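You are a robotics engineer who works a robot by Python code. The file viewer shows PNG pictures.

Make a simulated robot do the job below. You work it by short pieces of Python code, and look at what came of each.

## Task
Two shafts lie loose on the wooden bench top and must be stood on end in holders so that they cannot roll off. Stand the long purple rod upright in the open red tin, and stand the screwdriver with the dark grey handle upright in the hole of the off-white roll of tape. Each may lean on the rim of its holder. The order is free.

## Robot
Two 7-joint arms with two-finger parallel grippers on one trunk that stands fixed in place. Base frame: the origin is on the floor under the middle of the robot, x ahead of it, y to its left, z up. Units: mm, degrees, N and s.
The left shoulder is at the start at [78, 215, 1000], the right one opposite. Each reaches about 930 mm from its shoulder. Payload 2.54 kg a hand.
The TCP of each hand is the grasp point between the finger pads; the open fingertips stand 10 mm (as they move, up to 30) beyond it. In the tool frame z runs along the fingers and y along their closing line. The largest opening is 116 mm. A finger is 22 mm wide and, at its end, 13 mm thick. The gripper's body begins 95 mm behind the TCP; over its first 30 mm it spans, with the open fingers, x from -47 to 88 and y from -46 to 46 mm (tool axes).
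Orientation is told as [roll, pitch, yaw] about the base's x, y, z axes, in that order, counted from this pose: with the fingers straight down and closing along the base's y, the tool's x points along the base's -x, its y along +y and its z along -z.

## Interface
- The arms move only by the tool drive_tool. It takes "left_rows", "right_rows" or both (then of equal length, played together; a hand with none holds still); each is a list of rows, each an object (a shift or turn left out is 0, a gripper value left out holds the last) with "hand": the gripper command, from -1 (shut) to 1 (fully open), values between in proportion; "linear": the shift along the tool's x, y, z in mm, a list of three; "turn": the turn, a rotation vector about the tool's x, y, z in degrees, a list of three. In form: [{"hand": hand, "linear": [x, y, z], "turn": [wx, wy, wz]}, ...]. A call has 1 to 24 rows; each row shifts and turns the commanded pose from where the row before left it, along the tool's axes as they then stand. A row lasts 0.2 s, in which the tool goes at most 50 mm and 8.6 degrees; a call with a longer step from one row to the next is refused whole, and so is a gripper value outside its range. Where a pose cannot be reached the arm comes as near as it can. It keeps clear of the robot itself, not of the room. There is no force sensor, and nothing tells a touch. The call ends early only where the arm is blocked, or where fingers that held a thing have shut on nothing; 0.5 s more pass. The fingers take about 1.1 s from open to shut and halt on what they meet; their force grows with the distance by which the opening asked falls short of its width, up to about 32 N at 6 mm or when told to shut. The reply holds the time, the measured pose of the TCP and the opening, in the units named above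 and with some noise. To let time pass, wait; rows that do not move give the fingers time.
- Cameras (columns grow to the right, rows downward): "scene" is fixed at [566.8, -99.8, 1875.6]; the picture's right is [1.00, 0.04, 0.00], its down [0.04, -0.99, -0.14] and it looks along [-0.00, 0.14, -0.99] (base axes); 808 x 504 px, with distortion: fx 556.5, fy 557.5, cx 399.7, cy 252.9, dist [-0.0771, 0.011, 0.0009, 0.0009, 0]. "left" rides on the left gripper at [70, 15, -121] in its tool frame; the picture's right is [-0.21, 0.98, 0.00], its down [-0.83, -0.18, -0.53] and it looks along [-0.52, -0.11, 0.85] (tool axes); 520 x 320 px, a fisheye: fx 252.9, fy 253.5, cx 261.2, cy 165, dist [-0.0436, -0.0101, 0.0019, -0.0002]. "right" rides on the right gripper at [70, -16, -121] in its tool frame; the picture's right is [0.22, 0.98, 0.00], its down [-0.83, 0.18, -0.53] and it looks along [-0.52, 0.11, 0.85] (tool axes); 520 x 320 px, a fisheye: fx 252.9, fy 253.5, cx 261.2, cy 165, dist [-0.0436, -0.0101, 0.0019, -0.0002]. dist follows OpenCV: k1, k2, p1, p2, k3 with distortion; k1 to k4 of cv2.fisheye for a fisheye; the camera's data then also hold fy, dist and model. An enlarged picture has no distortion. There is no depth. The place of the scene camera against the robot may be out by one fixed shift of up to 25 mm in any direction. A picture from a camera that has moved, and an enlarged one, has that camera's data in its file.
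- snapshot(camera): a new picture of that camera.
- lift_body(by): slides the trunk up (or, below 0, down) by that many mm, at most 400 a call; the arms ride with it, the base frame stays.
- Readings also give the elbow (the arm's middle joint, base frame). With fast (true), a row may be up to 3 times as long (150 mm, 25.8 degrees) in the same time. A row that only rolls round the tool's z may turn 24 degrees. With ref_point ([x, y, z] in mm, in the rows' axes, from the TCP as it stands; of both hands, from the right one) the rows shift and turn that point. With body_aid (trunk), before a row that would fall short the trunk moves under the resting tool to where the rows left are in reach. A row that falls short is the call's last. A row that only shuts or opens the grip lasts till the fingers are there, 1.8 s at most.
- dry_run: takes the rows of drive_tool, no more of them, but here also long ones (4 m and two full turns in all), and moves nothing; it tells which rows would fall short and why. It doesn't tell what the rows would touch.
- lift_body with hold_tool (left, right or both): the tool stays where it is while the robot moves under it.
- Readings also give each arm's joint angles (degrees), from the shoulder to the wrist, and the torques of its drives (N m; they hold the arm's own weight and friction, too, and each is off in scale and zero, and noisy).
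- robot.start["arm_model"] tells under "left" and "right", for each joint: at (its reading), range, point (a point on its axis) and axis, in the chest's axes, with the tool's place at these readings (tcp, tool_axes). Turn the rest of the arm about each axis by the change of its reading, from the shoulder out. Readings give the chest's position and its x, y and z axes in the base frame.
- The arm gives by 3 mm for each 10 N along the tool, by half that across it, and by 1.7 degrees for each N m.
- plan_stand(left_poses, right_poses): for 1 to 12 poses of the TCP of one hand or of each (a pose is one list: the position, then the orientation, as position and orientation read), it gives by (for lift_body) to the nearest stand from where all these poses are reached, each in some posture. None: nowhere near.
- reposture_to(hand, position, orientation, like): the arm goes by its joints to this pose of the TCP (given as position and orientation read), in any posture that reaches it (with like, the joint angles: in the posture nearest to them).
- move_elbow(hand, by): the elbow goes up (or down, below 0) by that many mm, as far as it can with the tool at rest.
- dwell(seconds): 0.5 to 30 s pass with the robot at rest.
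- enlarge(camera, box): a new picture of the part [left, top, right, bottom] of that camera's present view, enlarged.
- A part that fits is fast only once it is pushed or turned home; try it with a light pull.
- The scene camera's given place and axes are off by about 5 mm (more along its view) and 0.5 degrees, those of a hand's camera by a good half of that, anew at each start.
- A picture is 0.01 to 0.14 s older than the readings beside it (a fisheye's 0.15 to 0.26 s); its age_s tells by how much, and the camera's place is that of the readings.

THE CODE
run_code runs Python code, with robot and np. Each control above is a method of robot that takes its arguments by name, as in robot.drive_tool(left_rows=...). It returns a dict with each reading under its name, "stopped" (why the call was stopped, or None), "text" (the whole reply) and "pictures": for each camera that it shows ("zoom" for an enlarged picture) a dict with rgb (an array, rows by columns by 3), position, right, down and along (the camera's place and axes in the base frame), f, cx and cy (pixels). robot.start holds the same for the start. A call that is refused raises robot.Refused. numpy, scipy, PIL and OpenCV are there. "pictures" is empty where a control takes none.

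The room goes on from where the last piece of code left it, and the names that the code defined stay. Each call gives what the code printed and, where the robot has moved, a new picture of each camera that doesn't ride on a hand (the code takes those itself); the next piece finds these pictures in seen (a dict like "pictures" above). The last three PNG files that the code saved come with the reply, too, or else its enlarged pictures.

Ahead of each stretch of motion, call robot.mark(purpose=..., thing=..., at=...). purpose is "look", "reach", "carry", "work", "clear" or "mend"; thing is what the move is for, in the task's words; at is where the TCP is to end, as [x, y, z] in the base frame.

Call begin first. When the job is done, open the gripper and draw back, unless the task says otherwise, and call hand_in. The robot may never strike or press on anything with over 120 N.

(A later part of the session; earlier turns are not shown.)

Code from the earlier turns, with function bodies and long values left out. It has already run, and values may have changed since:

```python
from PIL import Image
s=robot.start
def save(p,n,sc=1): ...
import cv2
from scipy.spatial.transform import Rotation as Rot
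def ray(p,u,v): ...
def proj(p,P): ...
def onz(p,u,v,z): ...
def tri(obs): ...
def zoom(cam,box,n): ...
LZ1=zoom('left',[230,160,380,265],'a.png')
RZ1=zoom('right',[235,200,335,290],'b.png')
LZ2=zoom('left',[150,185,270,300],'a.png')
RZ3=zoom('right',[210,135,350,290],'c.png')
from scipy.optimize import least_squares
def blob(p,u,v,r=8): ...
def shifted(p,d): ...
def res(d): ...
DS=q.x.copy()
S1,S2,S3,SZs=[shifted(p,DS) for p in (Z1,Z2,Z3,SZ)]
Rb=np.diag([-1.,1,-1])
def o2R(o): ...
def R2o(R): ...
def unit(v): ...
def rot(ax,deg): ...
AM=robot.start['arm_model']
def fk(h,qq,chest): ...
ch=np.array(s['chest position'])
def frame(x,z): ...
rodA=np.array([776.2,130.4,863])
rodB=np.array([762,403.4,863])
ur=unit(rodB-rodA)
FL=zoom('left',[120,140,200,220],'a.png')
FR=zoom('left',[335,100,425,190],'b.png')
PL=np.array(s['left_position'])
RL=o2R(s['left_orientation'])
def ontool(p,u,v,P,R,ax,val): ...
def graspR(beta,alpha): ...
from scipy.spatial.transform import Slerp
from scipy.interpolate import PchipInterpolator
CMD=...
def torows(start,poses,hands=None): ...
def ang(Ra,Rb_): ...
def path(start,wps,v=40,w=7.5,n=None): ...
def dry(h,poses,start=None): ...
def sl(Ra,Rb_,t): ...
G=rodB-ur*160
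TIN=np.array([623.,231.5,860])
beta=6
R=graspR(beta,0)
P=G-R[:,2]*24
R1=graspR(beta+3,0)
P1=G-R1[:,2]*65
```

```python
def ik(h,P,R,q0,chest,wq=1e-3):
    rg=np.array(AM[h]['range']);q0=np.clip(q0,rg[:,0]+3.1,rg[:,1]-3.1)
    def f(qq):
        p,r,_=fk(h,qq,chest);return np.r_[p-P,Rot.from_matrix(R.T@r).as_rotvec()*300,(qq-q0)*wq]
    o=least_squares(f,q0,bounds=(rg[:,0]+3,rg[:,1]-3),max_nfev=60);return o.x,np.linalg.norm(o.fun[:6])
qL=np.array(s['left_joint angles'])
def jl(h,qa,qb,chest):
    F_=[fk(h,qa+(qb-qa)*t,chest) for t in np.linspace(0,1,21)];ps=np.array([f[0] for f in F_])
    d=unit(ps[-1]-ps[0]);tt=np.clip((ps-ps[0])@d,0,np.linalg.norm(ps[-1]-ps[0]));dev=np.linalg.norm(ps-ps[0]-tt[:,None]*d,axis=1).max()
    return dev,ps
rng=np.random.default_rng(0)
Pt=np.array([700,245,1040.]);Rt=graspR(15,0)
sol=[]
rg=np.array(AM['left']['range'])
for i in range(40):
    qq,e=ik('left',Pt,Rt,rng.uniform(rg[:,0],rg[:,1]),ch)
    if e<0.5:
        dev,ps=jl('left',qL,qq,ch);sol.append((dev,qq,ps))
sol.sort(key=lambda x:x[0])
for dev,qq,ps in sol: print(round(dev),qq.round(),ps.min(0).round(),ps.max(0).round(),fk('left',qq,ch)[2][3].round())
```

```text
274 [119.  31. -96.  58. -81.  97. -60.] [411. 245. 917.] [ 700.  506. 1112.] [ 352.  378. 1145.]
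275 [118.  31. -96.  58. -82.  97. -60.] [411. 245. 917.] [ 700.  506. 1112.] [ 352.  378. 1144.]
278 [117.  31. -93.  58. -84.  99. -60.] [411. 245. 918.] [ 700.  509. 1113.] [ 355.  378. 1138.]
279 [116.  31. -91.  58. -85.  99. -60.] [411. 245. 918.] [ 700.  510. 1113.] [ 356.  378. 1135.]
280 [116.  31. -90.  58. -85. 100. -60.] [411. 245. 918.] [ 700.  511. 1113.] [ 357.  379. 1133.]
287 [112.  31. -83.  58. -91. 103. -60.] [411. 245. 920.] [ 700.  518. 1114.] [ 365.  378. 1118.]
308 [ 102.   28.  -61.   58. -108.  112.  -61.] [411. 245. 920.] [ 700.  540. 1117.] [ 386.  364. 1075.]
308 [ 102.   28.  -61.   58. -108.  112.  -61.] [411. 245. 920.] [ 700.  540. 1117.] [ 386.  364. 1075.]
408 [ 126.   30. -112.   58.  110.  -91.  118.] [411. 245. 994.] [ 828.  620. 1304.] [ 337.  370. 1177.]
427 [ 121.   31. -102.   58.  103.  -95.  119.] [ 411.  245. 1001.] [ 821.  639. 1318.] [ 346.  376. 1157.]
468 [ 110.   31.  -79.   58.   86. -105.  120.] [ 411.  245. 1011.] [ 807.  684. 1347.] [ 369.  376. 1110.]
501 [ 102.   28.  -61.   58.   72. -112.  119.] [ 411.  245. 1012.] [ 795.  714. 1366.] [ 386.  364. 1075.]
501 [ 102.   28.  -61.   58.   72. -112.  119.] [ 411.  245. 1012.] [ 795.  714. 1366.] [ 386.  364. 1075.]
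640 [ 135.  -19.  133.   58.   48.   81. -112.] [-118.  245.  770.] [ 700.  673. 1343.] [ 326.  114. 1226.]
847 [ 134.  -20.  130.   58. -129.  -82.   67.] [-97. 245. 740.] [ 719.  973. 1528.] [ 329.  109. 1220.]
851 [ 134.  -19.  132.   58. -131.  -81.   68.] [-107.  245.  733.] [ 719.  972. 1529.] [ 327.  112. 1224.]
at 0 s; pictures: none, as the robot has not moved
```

```python
out=[]
for x in (600,680,740):
  for y in (245,330):
    for z in (1030,1100):
      for be in (10,25,40):
        Pt=np.array([x,y,z],float);Rt=graspR(be,0)
        for q0 in ([130,30,-110,58,-70,90,-60],[100,30,-70,58,-100,100,-60],[60,20,-30,58,-140,100,-60]):
            qq,e=ik('left',Pt,Rt,np.array(q0,float),ch,0.01)
            if e<0.5:
                dev,ps=jl('left',qL,qq,ch);out.append((round(dev),round(min(z,1097)-ps[:,2].min()),x,y,z,be,qq.round()))
out.sort(key=lambda o:max(o[0]/200,o[1]/50))
for o in out[:12]: print(o)
out.sort(key=lambda o:o[0])
for o in out[:8]: print(o)
# least lean in the present branch
for y in (245,300,350,385):
  for al in (0,20,35):
    for be in range(4,40,2):
        R=graspR(be,-al);P=rodA+ur*(y-130)-R[:,2]*24
        qq,e=ik('left',P,R,np.array([-60,140,80,60,-80,90,-60.]),ch+[0,0,0])
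        if e<0.5: print(y,al,be,qq.round());break
```

```text
(211, 48, 600, 330, 1030, 40, array([  98.,   65.,  -63.,  108., -105.,   93.,  -48.]))
(220, 54, 600, 330, 1030, 40, array([  72.,   50.,  -25.,  108., -122.,  112.,  -57.]))
(224, 57, 600, 330, 1030, 25, array([102.,  57., -65.,  94., -98., 105., -53.]))
(229, 58, 600, 330, 1030, 25, array([  92.,   53.,  -50.,   94., -104.,  112.,  -54.]))
(210, 61, 600, 330, 1030, 40, array([ 136.,   66., -110.,  108.,  -93.,   77.,  -46.]))
(217, 65, 600, 245, 1030, 40, array([ 136.,   56., -110.,  110.,  -93.,   76.,  -33.]))
(232, 65, 600, 245, 1030, 40, array([  99.,   54.,  -64.,  110., -108.,   98.,  -37.]))
(213, 66, 600, 245, 1030, 25, array([ 136.,   49., -112.,   97.,  -78.,   84.,  -42.]))
(238, 68, 600, 245, 1030, 25, array([102.,  48., -66.,  97., -98., 107., -42.]))
(208, 68, 600, 330, 1030, 25, array([ 136.,   57., -112.,   94.,  -80.,   86.,  -53.]))
(245, 68, 680, 330, 1030, 40, array([  98.,   55.,  -66.,   92., -109.,   89.,  -55.]))
(244, 71, 600, 245, 1030, 25, array([  95.,   45.,  -56.,   97., -103.,  112.,  -43.]))
(208, 68, 600, 330, 1030, 25, array([ 136.,   57., -112.,   94.,  -80.,   86.,  -53.]))
(210, 61, 600, 330, 1030, 40, array([ 136.,   66., -110.,  108.,  -93.,   77.,  -46.]))
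(211, 48, 600, 330, 1030, 40, array([  98.,   65.,  -63.,  108., -105.,   93.,  -48.]))
(213, 66, 600, 245, 1030, 25, array([ 136.,   49., -112.,   97.,  -78.,   84.,  -42.]))
(214, 94, 600, 330, 1100, 40, array([ 141.,   61., -108.,   99.,  -87.,   82.,  -50.]))
(214, 98, 600, 245, 1100, 40, array([ 141.,   52., -108.,  102.,  -87.,   81.,  -39.]))
(215, 84, 600, 330, 1030, 10, array([ 134.,   48., -114.,   79.,  -70.,   97.,  -60.]))
(217, 65, 600, 245, 1030, 40, array([ 136.,   56., -110.,  110.,  -93.,   76.,  -33.]))
245 0 32 [-63. 143.  59.  78. -88.  57. -45.]
245 20 22 [-63. 144.  52.  61. -46.  57. -80.]
245 35 24 [ -63.  143.   42.   57.  -16.   55. -104.]
300 0 24 [-63. 143.  57.  67. -76.  64. -61.]
300 20 20 [-63. 143.  48.  55. -40.  62. -88.]
300 35 24 [ -63.  142.   36.   51.  -10.   61. -111.]
350 0 20 [-63. 143.  54.  59. -68.  67. -72.]
350 20 20 [-63. 142.  44.  49. -35.  65. -96.]
350 35 26 [ -63.  141.   30.   46.   -2.   64. -119.]
385 0 18 [-63. 144.  51.  52. -63.  69. -79.]
385 20 20 [ -63.  142.   38.   44.  -28.   67. -102.]
385 35 28 [ -63.  142.   21.   42.    9.   67. -127.]
at 0 s; pictures: none, as the robot has not moved
```

```python
Pt=np.array([660,250,1050.]);Rt=graspR(18,0)
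qq,e=ik('left',Pt,Rt,np.array([120,35,-96,65,-81,90,-55.]),ch,0.01);print(qq,e)
robot.mark(purpose='reach',thing='long purple rod',at=[768,243,887])
try:
    r=robot.reposture_to(hand='left',position=list(Pt),orientation=list(R2o(Rt)),like=[float(x) for x in qq]);print(r['text'])
    CMD['left']=(Pt,Rt)
    p=robot.snapshot(camera='left')['pictures']['left'];save(p,'a.png',2)
except robot.Refused as ex: print('refused',ex)
```

```text
[122.58  38.79 -97.21  72.79 -80.51  95.78 -53.5 ] 0.00035818146037813563
time_s: 5.3
left_position: [660.2, 249.8, 1049.6]
left_orientation: [-18.0, 0.2, 93.1]
left_gripper_width: 115.8
left_joint angles: [121.1, 38.8, -95.0, 72.9, -81.9, 96.6, -53.1]
left_joint torques: [17.75, -2.48, 7.39, -2.01, -0.38, -0.48, 0.2]
left_elbow: [322.8, 418.8, 1149.5]
right_position: [394.9, -100.8, 1143.5]
right_orientation: [0.1, -0.1, -0.1]
right_gripper_width: 115.9
right_joint angles: [135.7, 32.1, -84.0, 92.4, -46.4, 115.1, -107.3]
right_joint torques: [11.35, -0.95, 5.9, -4.1, 0.0, -0.09, -0.07]
right_elbow: [288.0, -386.0, 1219.8]
trunk travel left (down, up): [-236.0, 53.0]
chest position: [46.9, -0.2, 999.8]
chest axes: [[1.0, 0.0, 0.0], [0.0, 1.0, 0.0002], [0.0, -0.0002, 1.0]]
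at 5 s; pictures: scene, a.png
```

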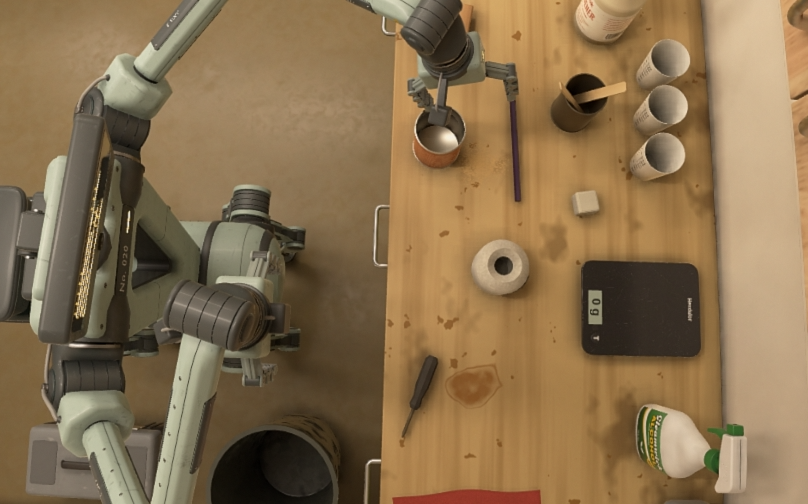

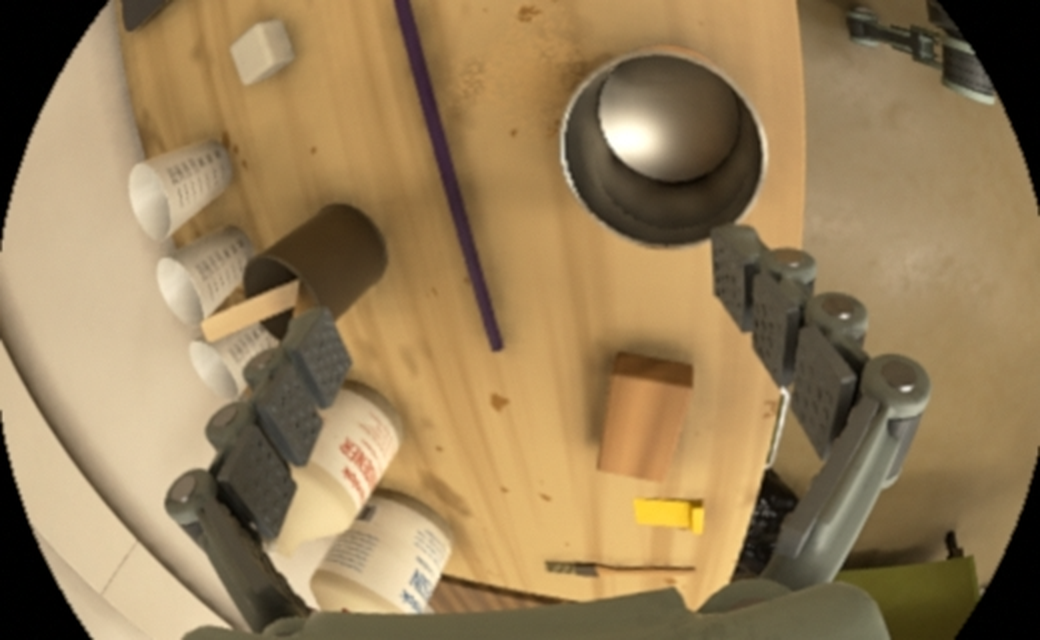

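```python
L1=p;r1=r
L1a=zoom('left',[275,15,395,130],'a.png');L1b=zoom('left',[145,0,290,215],'b.png')
print(Rt.T@(L1['position']-Pt))
for beta in (4,5,6,7):
    R=graspR(beta,0);P=G-R[:,2]*24
    R1=graspR(beta+2,0);P1=G-R1[:,2]*55
    ps=path(CMD['left'],[(P1,R1),(P,R)])
    print(beta,len(ps),dry('left',ps))
beta=6
R=graspR(beta,0);P=G-R[:,2]*24
R1=graspR(beta+2,0);P1=G-R1[:,2]*55
for az in (-87,-65,-45,-25):
  for dn in (0,15):
    zz=rot([0,0,1],az)@rot([0,1,0],dn)@np.array([1.,0,0]);Rp=frame([0,0,1],zz)
    ps=[(P1,R1),(P,R),(P+[-5,0,120],graspR(18,0)),(TIN+[0,0,290]-zz*24,Rp),(TIN+[0,0,160]-zz*24,Rp)]
    print(az,dn,round(ang(graspR(18,0),Rp)),dry('left',ps))
SZ2=zoom('scene',[420,10,640,170],'c.png')
```

```text
[  69.96   15.42 -123.09]
4 5 every row is in reach
5 5 every row is in reach
6 5 every row is in reach
7 5 every row is in reach
-87 0 91 every row is in reach
-87 15 77 every row is in reach
-65 0 90 every row is in reach
-65 15 76 every row is in reach
-45 0 92 every row is in reach
-45 15 80 every row is in reach
-25 0 98 every row is in reach
-25 15 88 every row is in reach
at 5 s; pictures: scene, a.png, b.png, c.png
```

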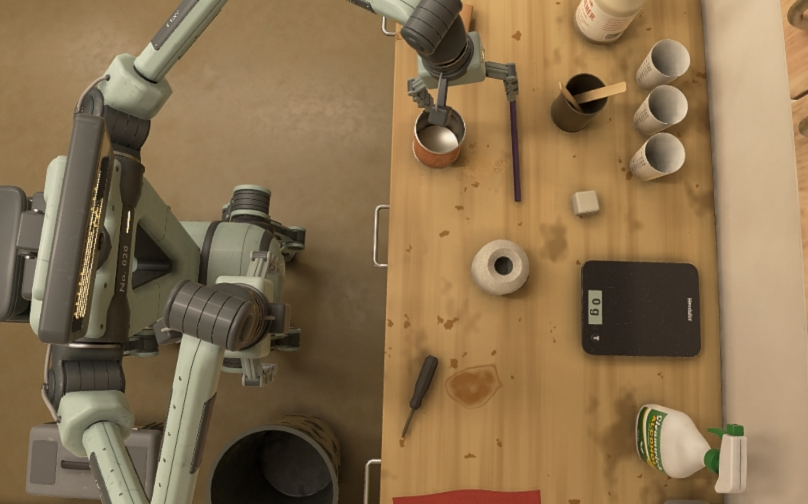

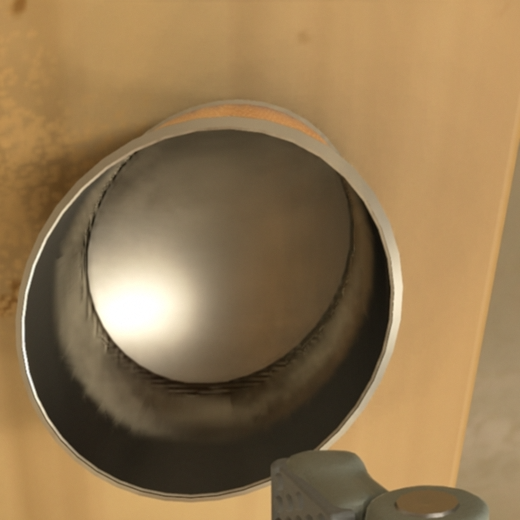

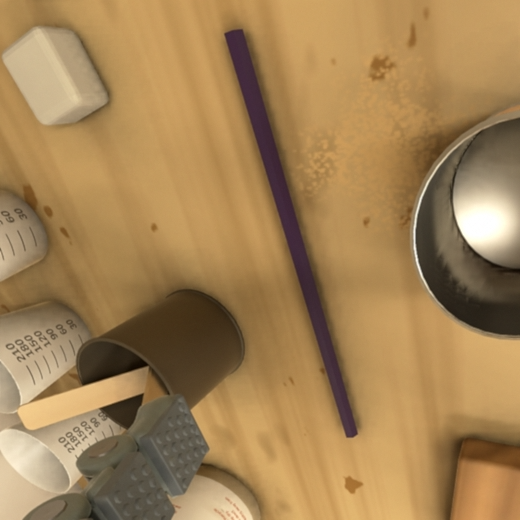

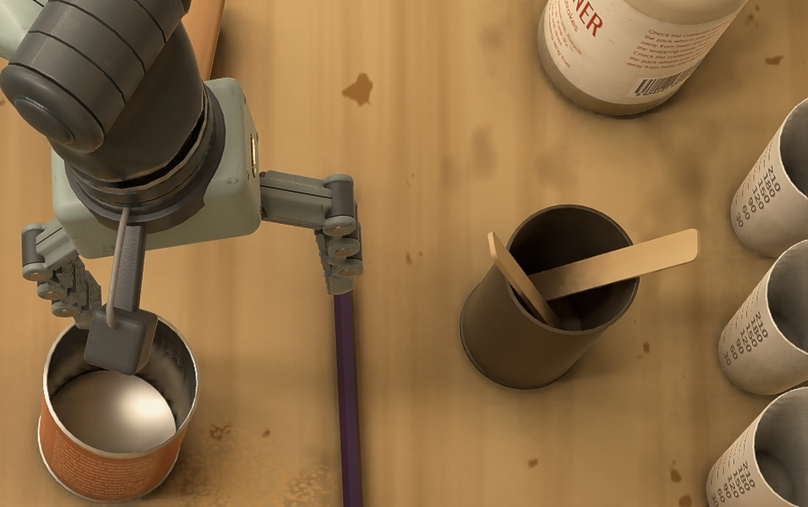

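```python
print(L1['position'],L1a['position'],L1b['position'])
print('near',tri([(L1b,233.5,31.5),(LZ1,44,366)]),tri([(L1b,233.5,31.5),(LZ1,44,366),(RZ1,408,240),(S1,518,479)]))
print('far',tri([(L1b,351.5,435),(LZ1,435,295)]),tri([(L1b,351.5,435),(LZ1,435,295),(S1,498,46)]))
S4=shifted(SZ2,DS)
print('st',tri([blob(L1b,154,227,7),blob(LZ1,194,432,6)]),tri([blob(L1b,154,227,7),blob(LZ1,194,432,6),blob(S4,533,463,8)]))
print('s2',tri([blob(L1b,412,35,14),blob(LZ2,344,122,15)]))
def circ(obs,x0):
    def f(x):
        return [np.linalg.norm(onz(p,u,v,x[2])[:2]-x[:2])-x[3] for p,u,v in obs]
    o=least_squares(f,x0);return o.x,np.abs(o.fun).max()
rim=[(L1a,*uv) for uv in ((230,117),(403,290),(16,335),(175,501))]+[(LZ1,*uv) for uv in ((64,290),(241,283),(150,352),(155,221))]
print('rim',circ(rim,[623,232,950,44]),circ(rim+[(S1,*uv) for uv in ((196,255),(357,255),(277,177),(275,334))],[623,232,950,44]))
fl=[(L1a,*uv) for uv in ((88,260),(352,225),(198,383),(300,338),(120,345))]+[(S1,*uv) for uv in ((268,243),(320,270),(215,264))]
print('floor',circ(fl,[623,232,862,42]))
for z in (858,862,866): print(z,np.array([onz(*o,z)[:2] for o in fl]).round(1).tolist())
```

```text
[ 611.   177.4 1162.3] [ 611.   177.4 1162.3] [ 611.   177.4 1162.3]
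near (array([785.56, 128.2 , 858.03]), [0.5, 0.5]) (array([777.66, 130.36, 864.56]), [3.7, 0.8, 2.2, 1.6])
far (array([768.97, 406.56, 861.37]), [1.5, 1.5]) (array([763.72, 403.31, 866.06]), [3.4, 1.4, 2.2])
st (array([903.07, 223.66, 848.34]), [1.2, 1.2]) (array([886.45, 223.04, 861.3 ]), [4.1, 2.6, 1.9])
s2 (array([674.18, 133.74, 862.55]), [18.3, 18.3])
rim (array([625.38, 232.19, 952.16,  45.4 ]), np.float64(1.4658398222453073)) (array([624.35, 231.83, 952.91,  45.13]), np.float64(1.8260516833236125))
floor (array([625.05, 231.36, 857.41,  42.47]), np.float64(1.6553402915469135))
858 [[668.0, 227.3], [583.2, 226.8], [630.4, 274.1], [596.3, 260.8], [658.3, 257.8], [623.7, 273.9], [655.9, 257.9], [591.7, 259.4]]
862 [[667.2, 226.6], [583.6, 226.1], [630.1, 272.8], [596.5, 259.7], [657.7, 256.8], [623.5, 272.4], [655.5, 256.4], [591.6, 257.9]]
866 [[666.5, 226.0], [584.0, 225.5], [629.9, 271.6], [596.7, 258.6], [657.1, 255.7], [623.2, 270.9], [655.1, 255.0], [591.5, 256.5]]
at 5 s; pictures: none, as the robot has not moved
```

```python
rodA=np.array([779,130,863.]);rodB=np.array([765,404,863.]);ur=unit(rodB-rodA);G=rodB-ur*158
def go(h,poses,hands=None,**kw):
    rows=torows(CMD[h],poses,hands)
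    r=robot.drive_tool(**{h+'_rows':rows},**kw);CMD[h]=poses[-1]
    print('stopped',r['stopped'],'t',r['time_s'],'| cmd',poses[-1][0],R2o(poses[-1][1]),'| is',r[h+'_position'],r[h+'_orientation'],'w',r[h+'_gripper_width'])
    print('  q',r[h+'_joint angles'],'tau',r[h+'_joint torques'],'elbow',r[h+'_elbow'],'chest',r['chest position'])
    return r
def hv(w): return w/58-1
def snap(cam,n=None):
    r=robot.snapshot(camera=cam);p=r['pictures'][cam]
    if n: save(p,n,2)
    return p
R1=graspR(8,0);P1=G-R1[:,2]*65
ps=path(CMD['left'],[(np.array([725,247,1005.]),graspR(13,0)),(P1,R1)],v=35)
robot.mark(purpose='reach',thing='long purple rod',at=[771,246,888])
r2=go('left',ps,[hv(36)]*len(ps));print(r2['text'])
L2=snap('left','a.png');print(R1.T@(L2['position']-P1))
L2a=zoom('left',[200,60,330,200],'b.png')
```

```text
stopped None t 6.8 | cmd [764.03 245.74 927.37] [-8.    0.   92.92] | is [764.3, 247.6, 928.7] [-8.1, 0.1, 92.9] w 35.6
  q [105.7, 18.6, -97.1, 32.7, -82.5, 93.7, -73.2] tau [22.92, -0.4, 4.08, -0.94, -0.12, -0.33, 0.15] elbow [402.4, 307.1, 1087.3] chest [46.7, -0.1, 999.7]
time_s: 6.8
left_position: [764.3, 247.6, 928.7]
left_orientation: [-8.1, 0.1, 92.9]
left_gripper_width: 35.6
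left_joint angles: [105.7, 18.6, -97.1, 32.7, -82.5, 93.7, -73.2]
left_joint torques: [22.92, -0.4, 4.08, -0.94, -0.12, -0.33, 0.15]
left_elbow: [402.4, 307.1, 1087.3]
right_position: [394.7, -100.7, 1143.6]
right_orientation: [0.1, -0.1, -0.1]
right_gripper_width: 115.9
right_joint angles: [135.7, 32.1, -84.0, 92.4, -46.4, 115.1, -107.3]
right_joint torques: [11.43, -0.74, 6.22, -4.64, 0.13, -0.02, -0.07]
right_elbow: [288.0, -386.0, 1219.8]
left joints allow a turn about the tool's z of: [90.0, -240.0]
trunk travel left (down, up): [-236.0, 53.0]
chest position: [46.7, -0.1, 999.7]
chest axes: [[1.0, 0.0, 0.0002], [0.0, 1.0, 0.0], [-0.0002, 0.0, 1.0]]
[  68.41   16.95 -121.98]
at 7 s; pictures: scene, a.png, b.png
```

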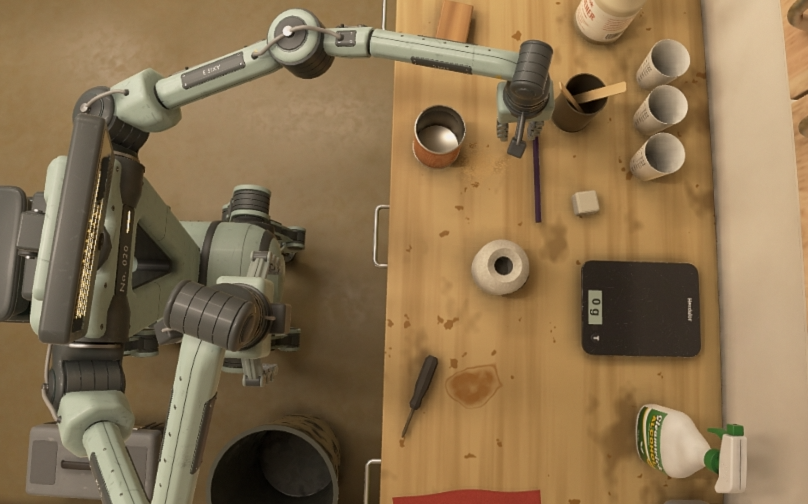

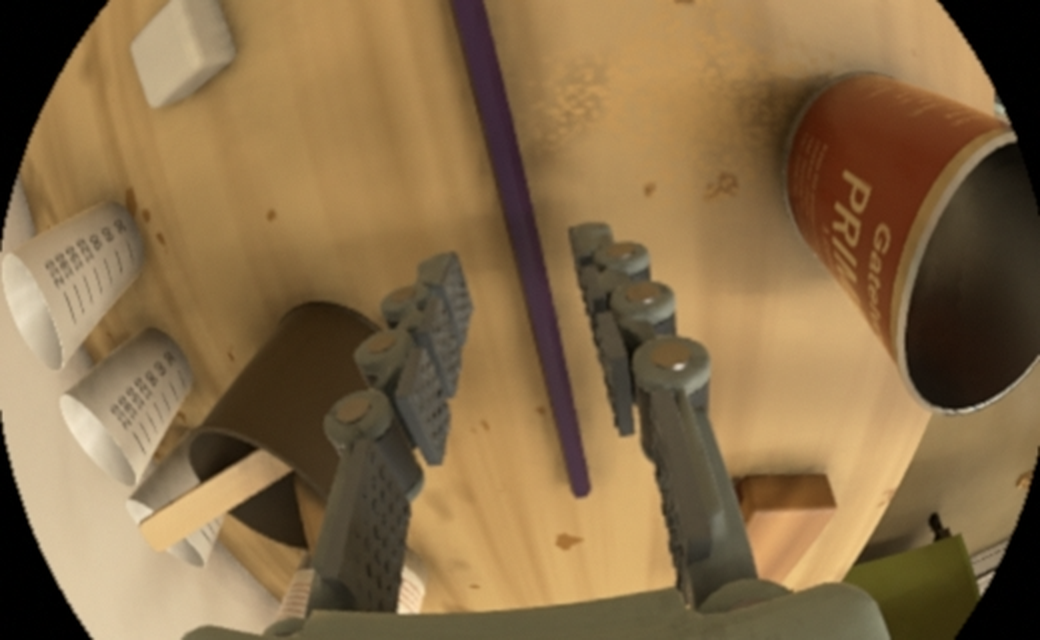

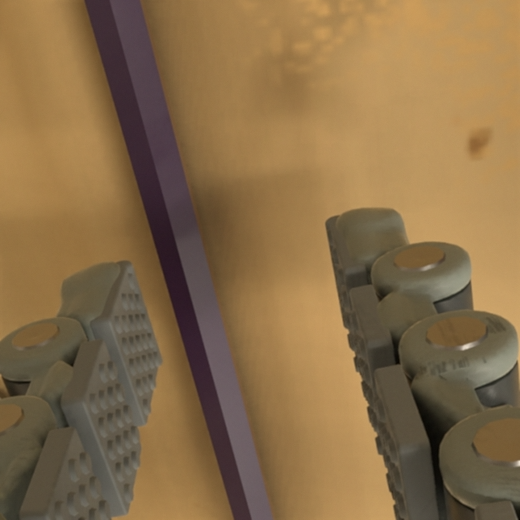

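```python
import time
time.sleep(1.0)
rr=robot.snapshot(camera='left');print(rr['text'],{k:v for k,v in rr.items() if k not in('pictures','text')})
L3=rr['pictures']['left'];save(L3,'a.png',2);print(L2['age_s'],L2a['age_s'],L3['age_s'],L2['position'],L3['position'])
Sc=snap('scene');save(Sc,'b.png')
SZ3=zoom('scene',[460,90,620,240],'c.png')
```

```text
taken {'stopped': None, 'taken': ''}
0.209 0.199 0.199 [ 733.8  175.7 1045.8] [ 734.2  174.6 1045.7]
at 7 s; pictures: a.png, b.png, c.png
```

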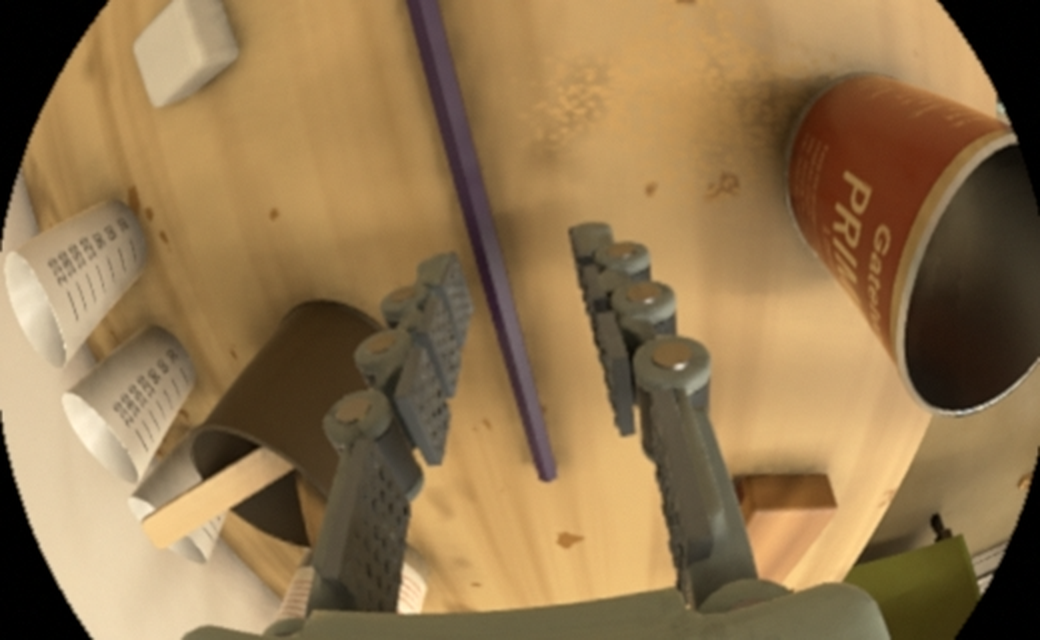

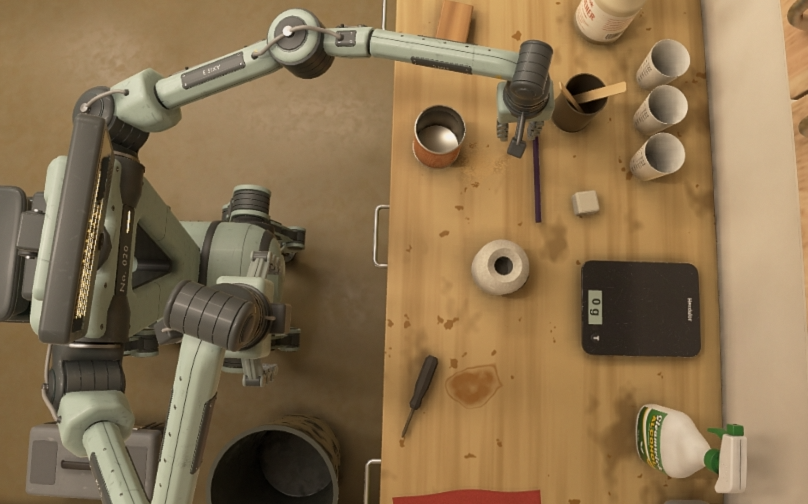

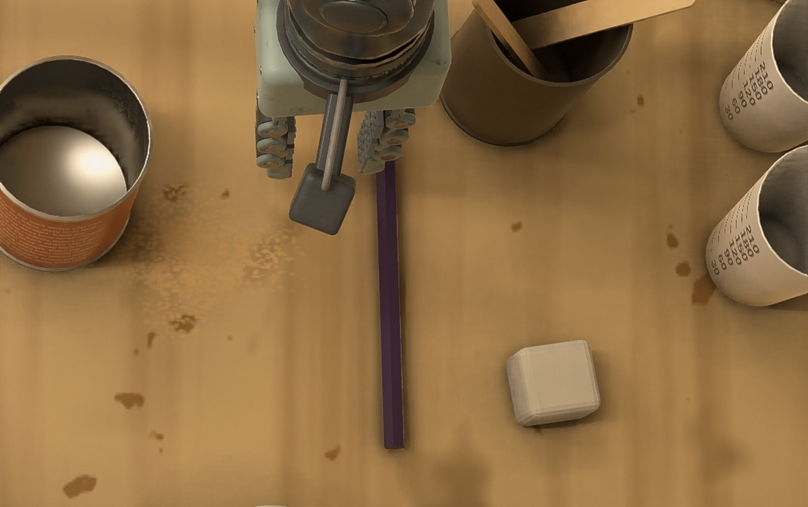

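```python
r3=robot.dwell(seconds=0.6);print(r3['time_s'],r3['left_position'],r3['left_orientation'],r3['left_gripper_width'])
L3=snap('left','a.png');print(L3['position'])
L3a=zoom('left',[190,70,320,290],'b.png')
SZ3=zoom('scene',[460,90,620,240],'c.png')
```

```text
7.7 [764.5, 247.5, 928.8] [-8.2, 0.1, 93.0] 35.6
[ 734.1  174.6 1046.1]
at 8 s; pictures: scene, a.png, b.png, c.png
```

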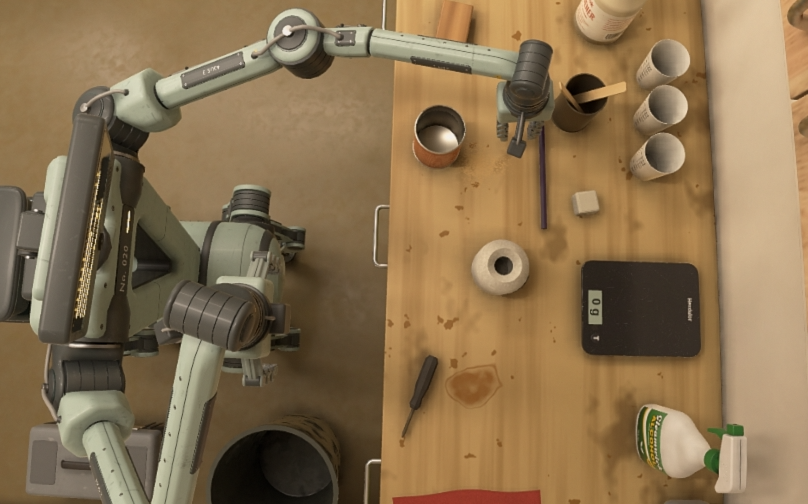

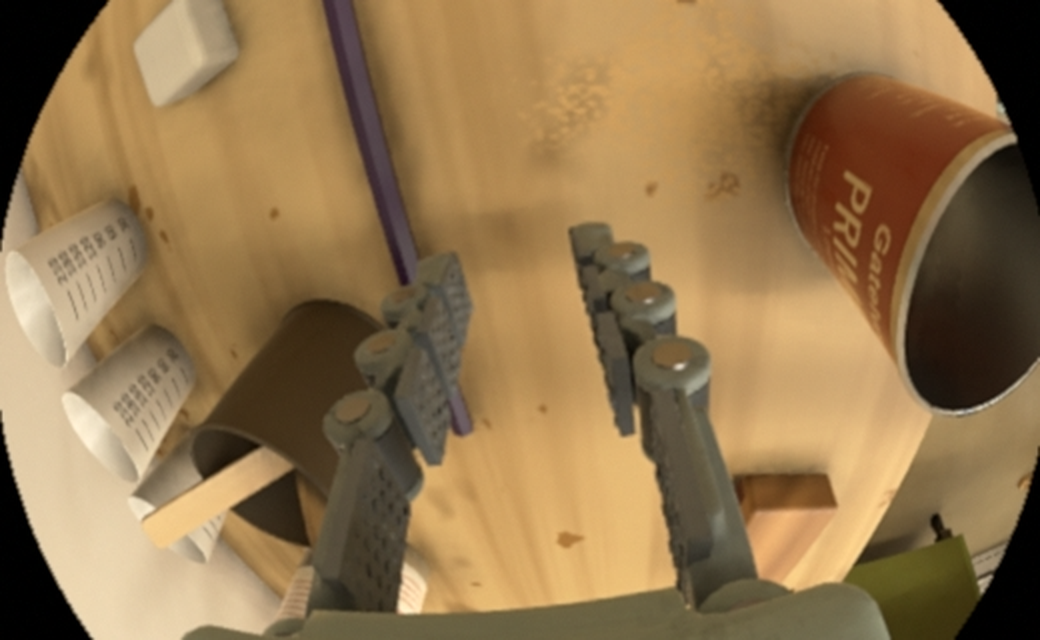

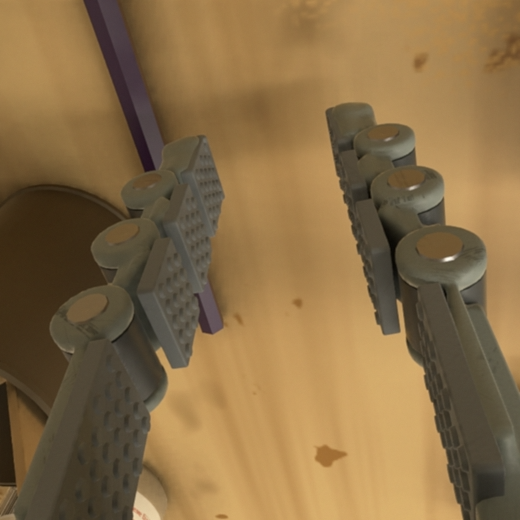

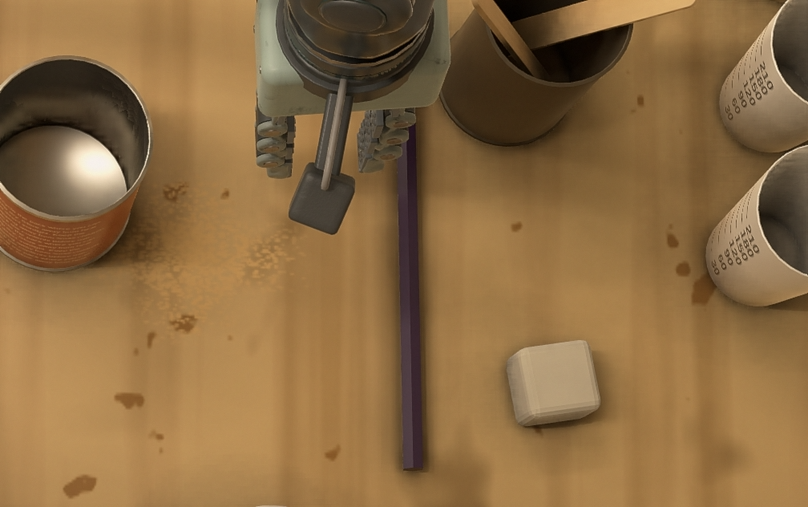

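```python
F3a=zoom('left',[185,115,245,175],'a.png');F3b=zoom('left',[278,103,338,163],'b.png');L3b=zoom('left',[130,0,230,90],'c.png')
S5=shifted(SZ3,DS)
print(onz(S5,413,469,864),onz(S5,407,150,864),onz(L3a,212,331,862))
```

```text
[825.48  80.52 864.  ] [822.   264.32 864.  ] [824.23 358.84 862.  ]
at 8 s; pictures: a.png, b.png, c.png
```

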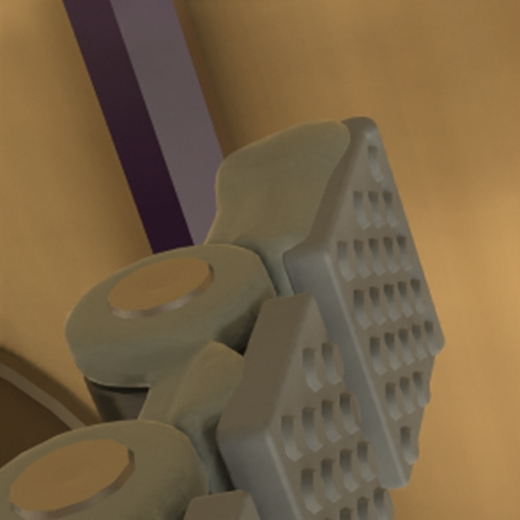

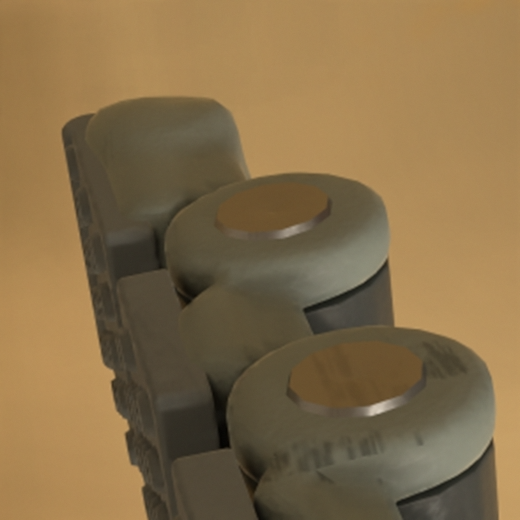

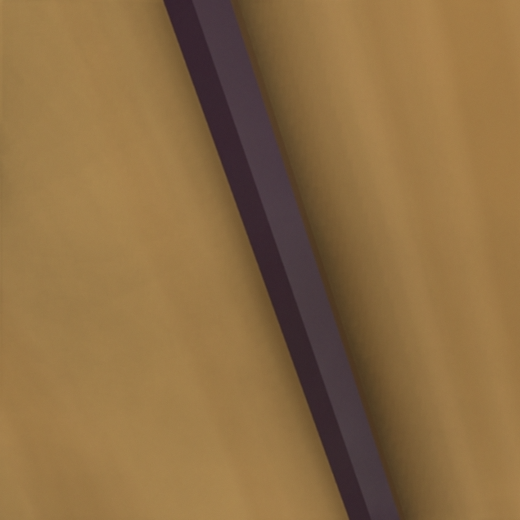

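```python
R3=snap('right','a.png');R3a=zoom('right',[280,225,350,290],'b.png');SZ4=zoom('scene',[490,110,560,165],'c.png')
```

```text
at 8 s; pictures: a.png, b.png, c.png
```

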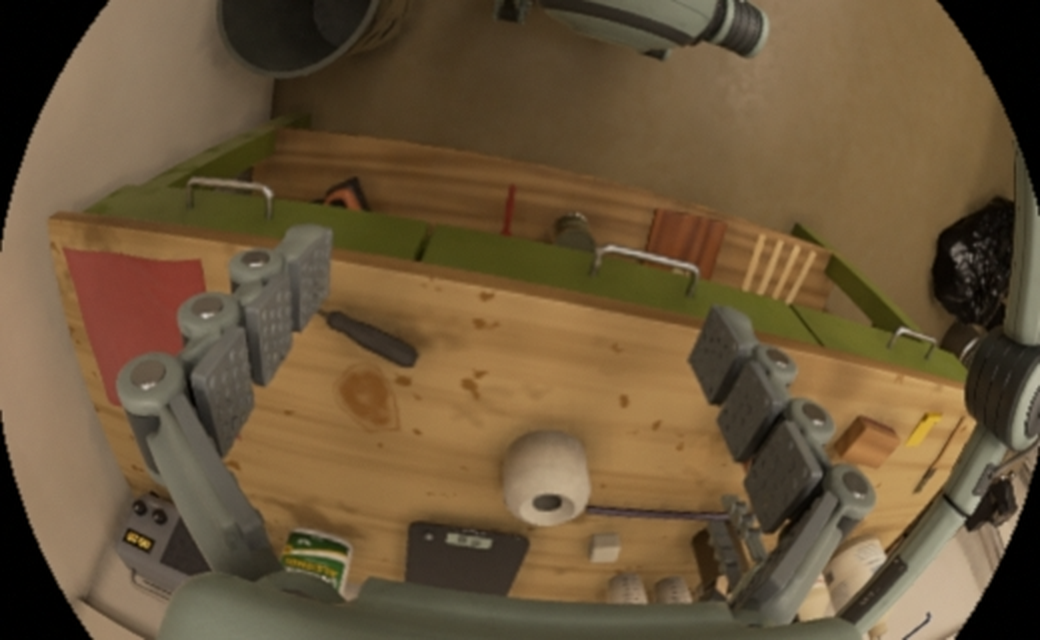

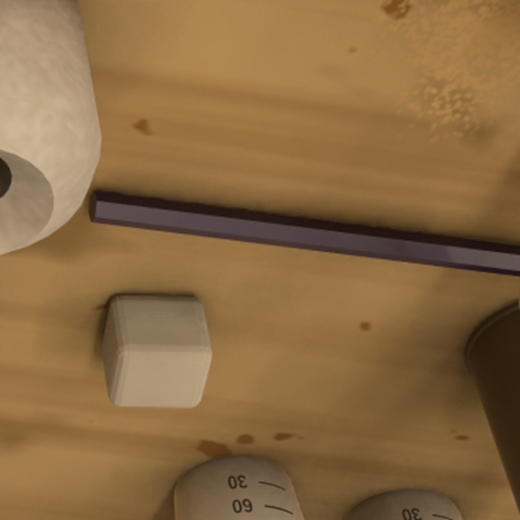

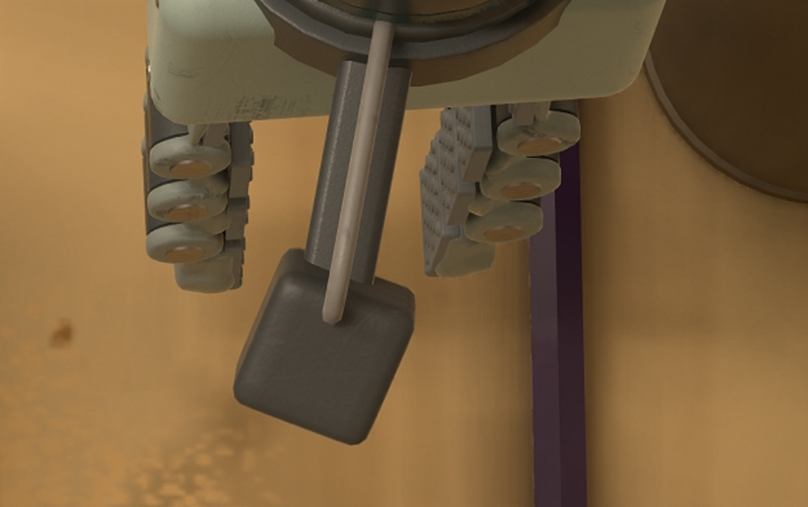

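```python
R3b=zoom('right',[350,238,386,274],'a.png')
rodA=np.array([827.5,80.5,863.]);rodB=np.array([822.5,355,863.]);ur=unit(rodB-rodA);G=rodB-ur*153
for beta in (12,13,14,15,16,17):
    R=graspR(beta,0);P=G-R[:,2]*27
    R1=graspR(beta+1.5,0);P1=G-R1[:,2]*50
    print(beta,dry('left',path(CMD['left'],[(P1,R1),(P,R)],v=15)))
P3=np.array(r3['left_position']);RR3=o2R(r3['left_orientation'])
for p_,uv,x in ((F3a,(372,120),11),(F3a,(444,345),-11),(F3a,(408,484),-11),(F3a,(318,252),11),(F3b,(62,125),11)): print(ontool(p_,*uv,P3,RR3,0,x))
print('caps',ontool(F3a,160,283,P3,RR3,0,12),ontool(F3b,273,208,P3,RR3,0,12),ontool(FL,97,254,PL,RL,0,12),ontool(FR,306,194,PL,RL,0,12))
```

```text
12 left hand would fall short: row 5, 6, 7 (row 5: the arm is stretched; short by 9.0 mm and 1.0 degrees; no clear posture reaches the last pose from here; it does with the tool turned by [0.0, -15.0, 0.0] degrees about the base axes; with body_aid the robot looks for a place from which the rows are in reach)
13 left hand would fall short: row 6, 7 (row 6: joint 4 at its end (1 is at the shoulder); short by 5.0 mm and 0.0 degrees; the last pose is in reach with the trunk moved by 50.0 mm; with body_aid the robot looks for a place from which the rows are in reach)
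14 every row is in reach
15 every row is in reach
16 every row is in reach
17 every row is in reach
[ 11.   -18.66  32.57]
[-11.   -18.25  31.28]
[-11.   -19.44   9.27]
[ 11.   -20.1    8.78]
[11.   19.16 32.98]
caps [ 12.   -31.79   6.77] [12.   32.34  6.77] [ 12.   -73.94 -15.7 ] [ 12.    75.86 -14.04]
at 8 s; pictures: scene, a.png
```

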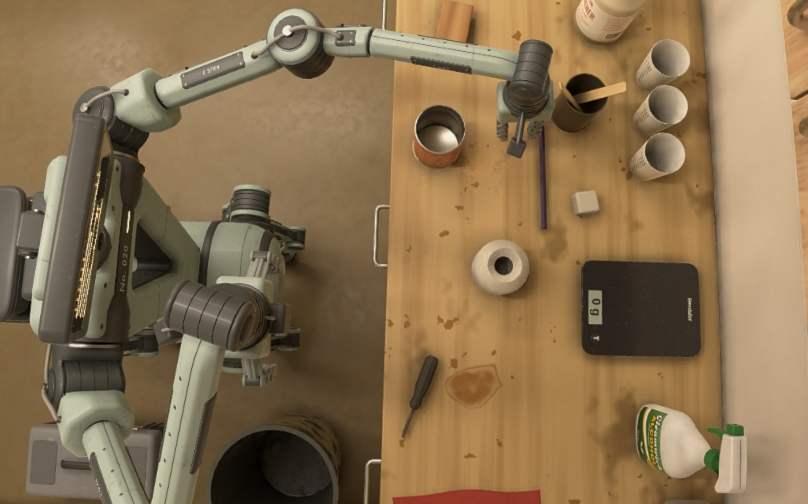

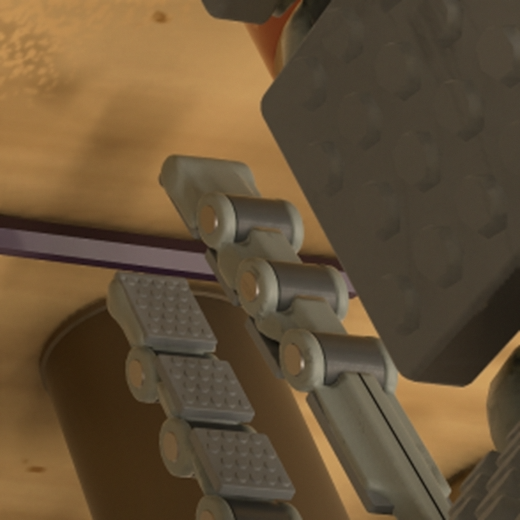

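```python
S6=shifted(SZ4,DS)
def T(x): return RR3.T@(x-P3)
for n,o in (('far tip corner',[(S6,426,275),(R3b,119,272)]),('near cap1',[(S6,182,253),(R3b,208,217)]),('near cap2',[(S6,186,214),(R3b,249,285)]),('near cap3',[(S6,187,168),(R3b,292,357)]),('far cap1',[(S6,503,233),(R3b,134,374)])):
    X,e=tri(o);print(n,X,e,T(X))
print('stainA',tri([blob(S6,63,333,22),blob(R3b,159,17,13)]),tri([blob(S6,63,333,22),blob(L3a,420,62,13)]),tri([blob(R3b,159,17,13),blob(L3a,420,62,13)]),tri([blob(L1b,366,222,7),blob(L3a,420,62,13)]))
print('stainB',tri([blob(S5,517,227,10),blob(R3b,35,469,14)]),tri([blob(S5,517,227,10),blob(L3,137,107,5)]))
print('stainC',tri([blob(S5,332,453,10),blob(R3a,143,126,14)]))
print('rod end',tri([(S5,413,469.5),(R3a,94,207)]))
def edges(p,u0,v0,u1,v1):
    from scipy.ndimage import map_coordinates
    t=np.linspace(0,1,600);u=u0+(u1-u0)*t;v=v0+(v1-v0)*t
    im=np.asarray(p['rgb']).astype(float);g=map_coordinates(im[...,1]-im[...,2],[v,u],order=1)
    th=(g.min()+min(g[0],g[-1]))/2*0.8;i=np.where(g<th)[0];return (u[i[0]],v[i[0]]),(u[i[-1]],v[i[-1]])
def rodfit(obs,x0,ys=(80,355)):
    def f(x):
        A=np.array([x[0],ys[0],x[2]]);B=np.array([x[1],ys[1],x[2]]);u=unit(B-A);r=[]
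        for p,uv in obs:
            o,d=ray(p,*uv);r.append(abs((o-A)@unit(np.cross(u,d)))-x[3])
        return r
    o=least_squares(f,x0);return o.x,o.fun
ob=[]
for v in (170,250,350,440): ob+=[(S5,e) for e in edges(S5,390,v,432,v)]
for u,v in ((130,211),(300,233),(440,250)): ob+=[(R3a,e) for e in edges(R3a,u,v-25,u,v+25)]
print(rodfit(ob,[826,821,863,6]))
ob2=[]
for u,v in ((205,20),(290,260),(368,500)): ob2+=[(L3b,e) for e in edges(L3b,u-50,v,u+50,v)]
print(rodfit(ob[8:]+ob2,[826,821,863,6]))
```

```text
far tip corner [787.12 237.78 898.47] [0.2, 0.2] [ 10.84 -17.52  33.19]
near cap1 [734.81 233.76 917.03] [0.4, 0.4] [12.15 31.74  7.33]
near cap2 [731.05 233.28 941.01] [0.0, 0.0] [ 12.47  32.06 -16.94]
near cap3 [727.12 233.35 964.44] [0.3, 0.3] [ 12.24  32.6  -40.68]
far cap1 [795.95 236.46 926.39] [0.6, 0.6] [ 12.66 -30.17   6.8 ]
stainA (array([720.89, 237.07, 856.25]), [0.5, 0.5]) (array([720.49, 236.61, 857.41]), [0.5, 0.5]) (array([720.52, 236.25, 856.76]), [0.1, 0.1]) (array([721.52, 233.69, 867.8 ]), [1.0, 1.0])
stainB (array([858.43, 216.21, 922.78]), [15.3, 15.3]) (array([882.69, 220.21, 866.87]), [0.5, 0.5])
stainC (array([782.19,  88.78, 856.26]), [0.1, 0.1])
rod end (array([825.75,  80.94, 862.52]), [0.4, 0.4])
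(array([825.88, 820.34, 861.87,   5.55]), array([-0.44, -0.37, -0.17, -0.4 , -0.15, -0.15, -0.2 , -0.03,  0.36,
        0.24,  0.4 ,  0.29,  0.21,  0.43]))
(array([831.14, 825.99, 857.59,   5.7 ]), array([ 0.2 ,  0.22,  0.3 ,  0.2 ,  0.16,  0.3 , -0.21, -0.26, -0.2 ,
       -0.19, -0.31, -0.21]))
at 8 s; pictures: none, as the robot has not moved
```

```python
def ortho(p,z,x0,x1,y0,y1,sc=2):
    xs=np.arange(x0,x1,1/sc);ys=np.arange(y1,y0,-1/sc);X,Y=np.meshgrid(xs,ys)
    uv=proj(p,np.stack([X.ravel(),Y.ravel(),np.full(X.size,z)],1)).reshape(X.shape+(2,)).astype(np.float32)
    return cv2.remap(np.asarray(p['rgb']).astype(np.uint8),uv[...,0],uv[...,1],cv2.INTER_CUBIC)
pts={'A':[720.9,237.1,856.3],'B':onz(*blob(S5,517,227,10),856.3),'C':[782.2,88.8,856.3],'D':onz(*blob(S4,359,89,22),856.3),'E':onz(*blob(S5,184,324,16),856.3),'F':onz(*blob(S5,130,400,20),856.3),'G':onz(*blob(S5,80,486,20),856.3),'H':onz(*blob(S1,521,141,6),856.3)}
for nm,p_ in (('L3',L3),('L3a',L3a),('L1',L1),('L1b',L1b),('LZ1',LZ1),('LZ2',LZ2),('R3a',R3a),('RZ3',RZ3)):
    o=[]
    for k,X in pts.items():
        u,v=proj(p_,X)[0];H_,W_=p_['rgb'].shape[:2]
        rad=int(max(4,p_['f']*(16 if k in 'DFG' else 10)/np.linalg.norm(np.array(X)-p_['position'])))
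        if rad<u<W_-rad and rad<v<H_-rad:
            b_=blob(p_,u,v,rad);b_=blob(p_,b_[1],b_[2],rad);o.append((k,(onz(*b_,856.3)-X)[:2].round(1).tolist()))
    print(nm,p_['position'],o)
print(pts)
ims=[ortho(p_,856.3,640,920,60,480,1.5) for p_ in (shifted(s['pictures']['scene'],DS),L1,L3)]
Image.fromarray(np.hstack(ims)).save('a.png')
```

```text
L3 [ 734.1  174.6 1046.1] [('A', [-0.1, -1.0]), ('B', [5.1, -1.8]), ('D', [2.8, 1.7]), ('H', [3.3, 0.2])]
L3a [ 734.1  174.6 1046.1] [('A', [-0.5, -0.6]), ('D', [2.2, 3.0]), ('H', [3.0, 1.1])]
L1 [ 611.   177.4 1162.3] [('A', [5.8, -0.8]), ('B', [11.5, -1.1]), ('D', [8.7, 3.0]), ('E', [5.7, -2.6]), ('H', [-0.3, -0.7])]
L1b [ 611.   177.4 1162.3] [('A', [5.3, -0.3]), ('B', [10.5, -0.7]), ('D', [8.1, 4.2]), ('E', [5.1, -2.1]), ('H', [-0.9, -0.7])]
LZ1 [ 339.2  268.2 1219.9] [('A', [17.5, 5.7]), ('B', [3.5, -0.5]), ('E', [10.3, 10.4]), ('H', [-1.2, -0.5])]
LZ2 [ 339.2  268.2 1219.9] [('C', [3.1, -1.3]), ('E', [10.7, 10.6]), ('F', [3.0, -1.8]), ('G', [2.2, -1.5])]
R3a [ 323.7 -115.7 1263.3] [('B', [1.7, 0.6]), ('C', [-0.0, -0.1])]
RZ3 [ 323.6 -115.6 1263.4] [('B', [-0.1, -1.8]), ('C', [-0.3, -0.4]), ('E', [0.3, -0.6]), ('F', [0.2, -0.1]), ('G', [0.1, 0.4])]
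{'A': [720.9, 237.1, 856.3], 'B': array([886.16, 224.23, 856.3 ]), 'C': [782.2, 88.8, 856.3], 'D': array([776.63, 467.34, 856.3 ]), 'E': array([698.3 , 160.88, 856.3 ]), 'F': array([669.03, 116.02, 856.3 ]), 'G': array([641.48,  65.86, 856.3 ]), 'H': array([776.35, 345.36, 856.3 ])}
at 8 s; pictures: a.png
```

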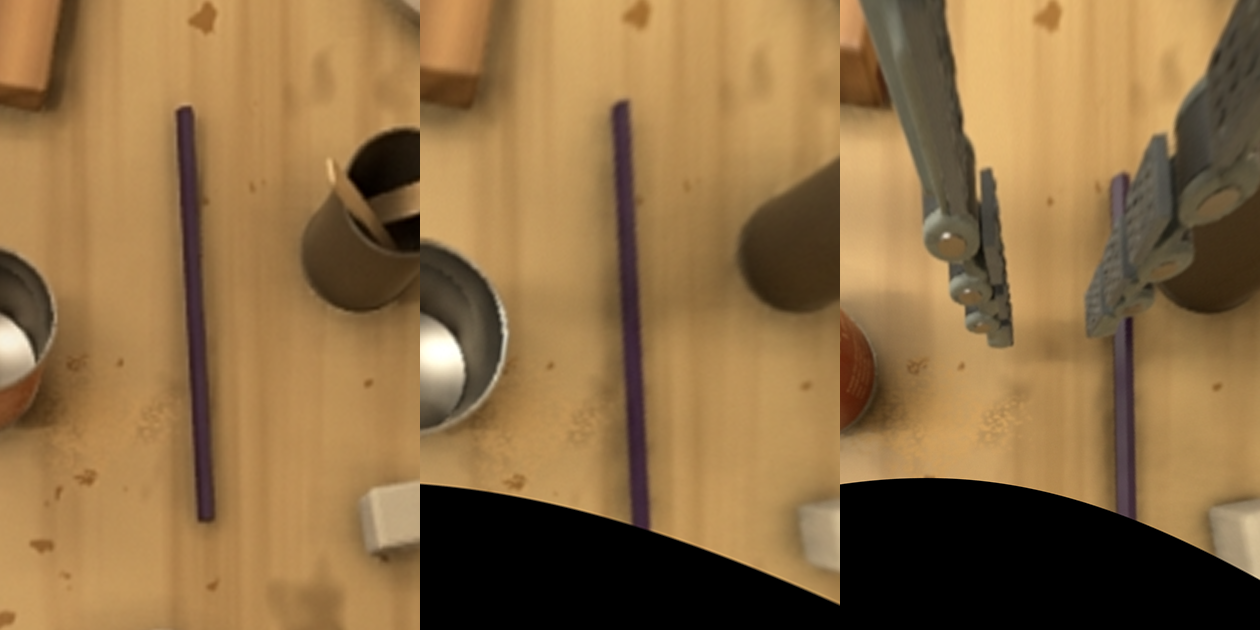

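```python
rodA=np.array([826.7,80,862.]);rodB=np.array([821.1,354,862.]);ur=unit(rodB-rodA);G=rodB-ur*152
print(ontool(F3a,222,162,P3,RR3,0,10.5),ontool(F3b,228,106,P3,RR3,0,10.5))
Rg=graspR(14.2,0);Ph=G-Rg[:,2]*35
Rv=graspR(14.5,0)
ps=path(CMD['left'],[(G-Rv[:,2]*56,Rv),(Ph,Rg)],v=16)
print(dry('left',ps))
robot.mark(purpose='reach',thing='long purple rod',at=[float(x) for x in Ph])
r4=go('left',ps,[hv(24)]*len(ps))
R4=zoom('right',[330,243,366,279],'a.png');S7=shifted(zoom('scene',[515,130,585,185],'b.png'),DS);L4=zoom('left',[215,90,315,190],'c.png')
```

```text
[ 10.5  -32.04  31.43] [10.5  32.63 30.89]
every row is in reach
stopped None t 9.3 | cmd [815.62 201.86 895.93] [-14.2    0.    91.17] | is [815.8, 199.9, 895.3] [-14.3, 0.0, 91.3] w 23.6
  q [100.5, 1.4, -93.3, 5.5, -87.2, 86.0, -84.6] tau [23.66, -0.3, 0.74, -0.7, -0.06, -0.38, 0.14] elbow [421.9, 203.5, 1061.8] chest [47.3, 0.6, 999.6]
at 9 s; pictures: scene, a.png, b.png, c.png
```

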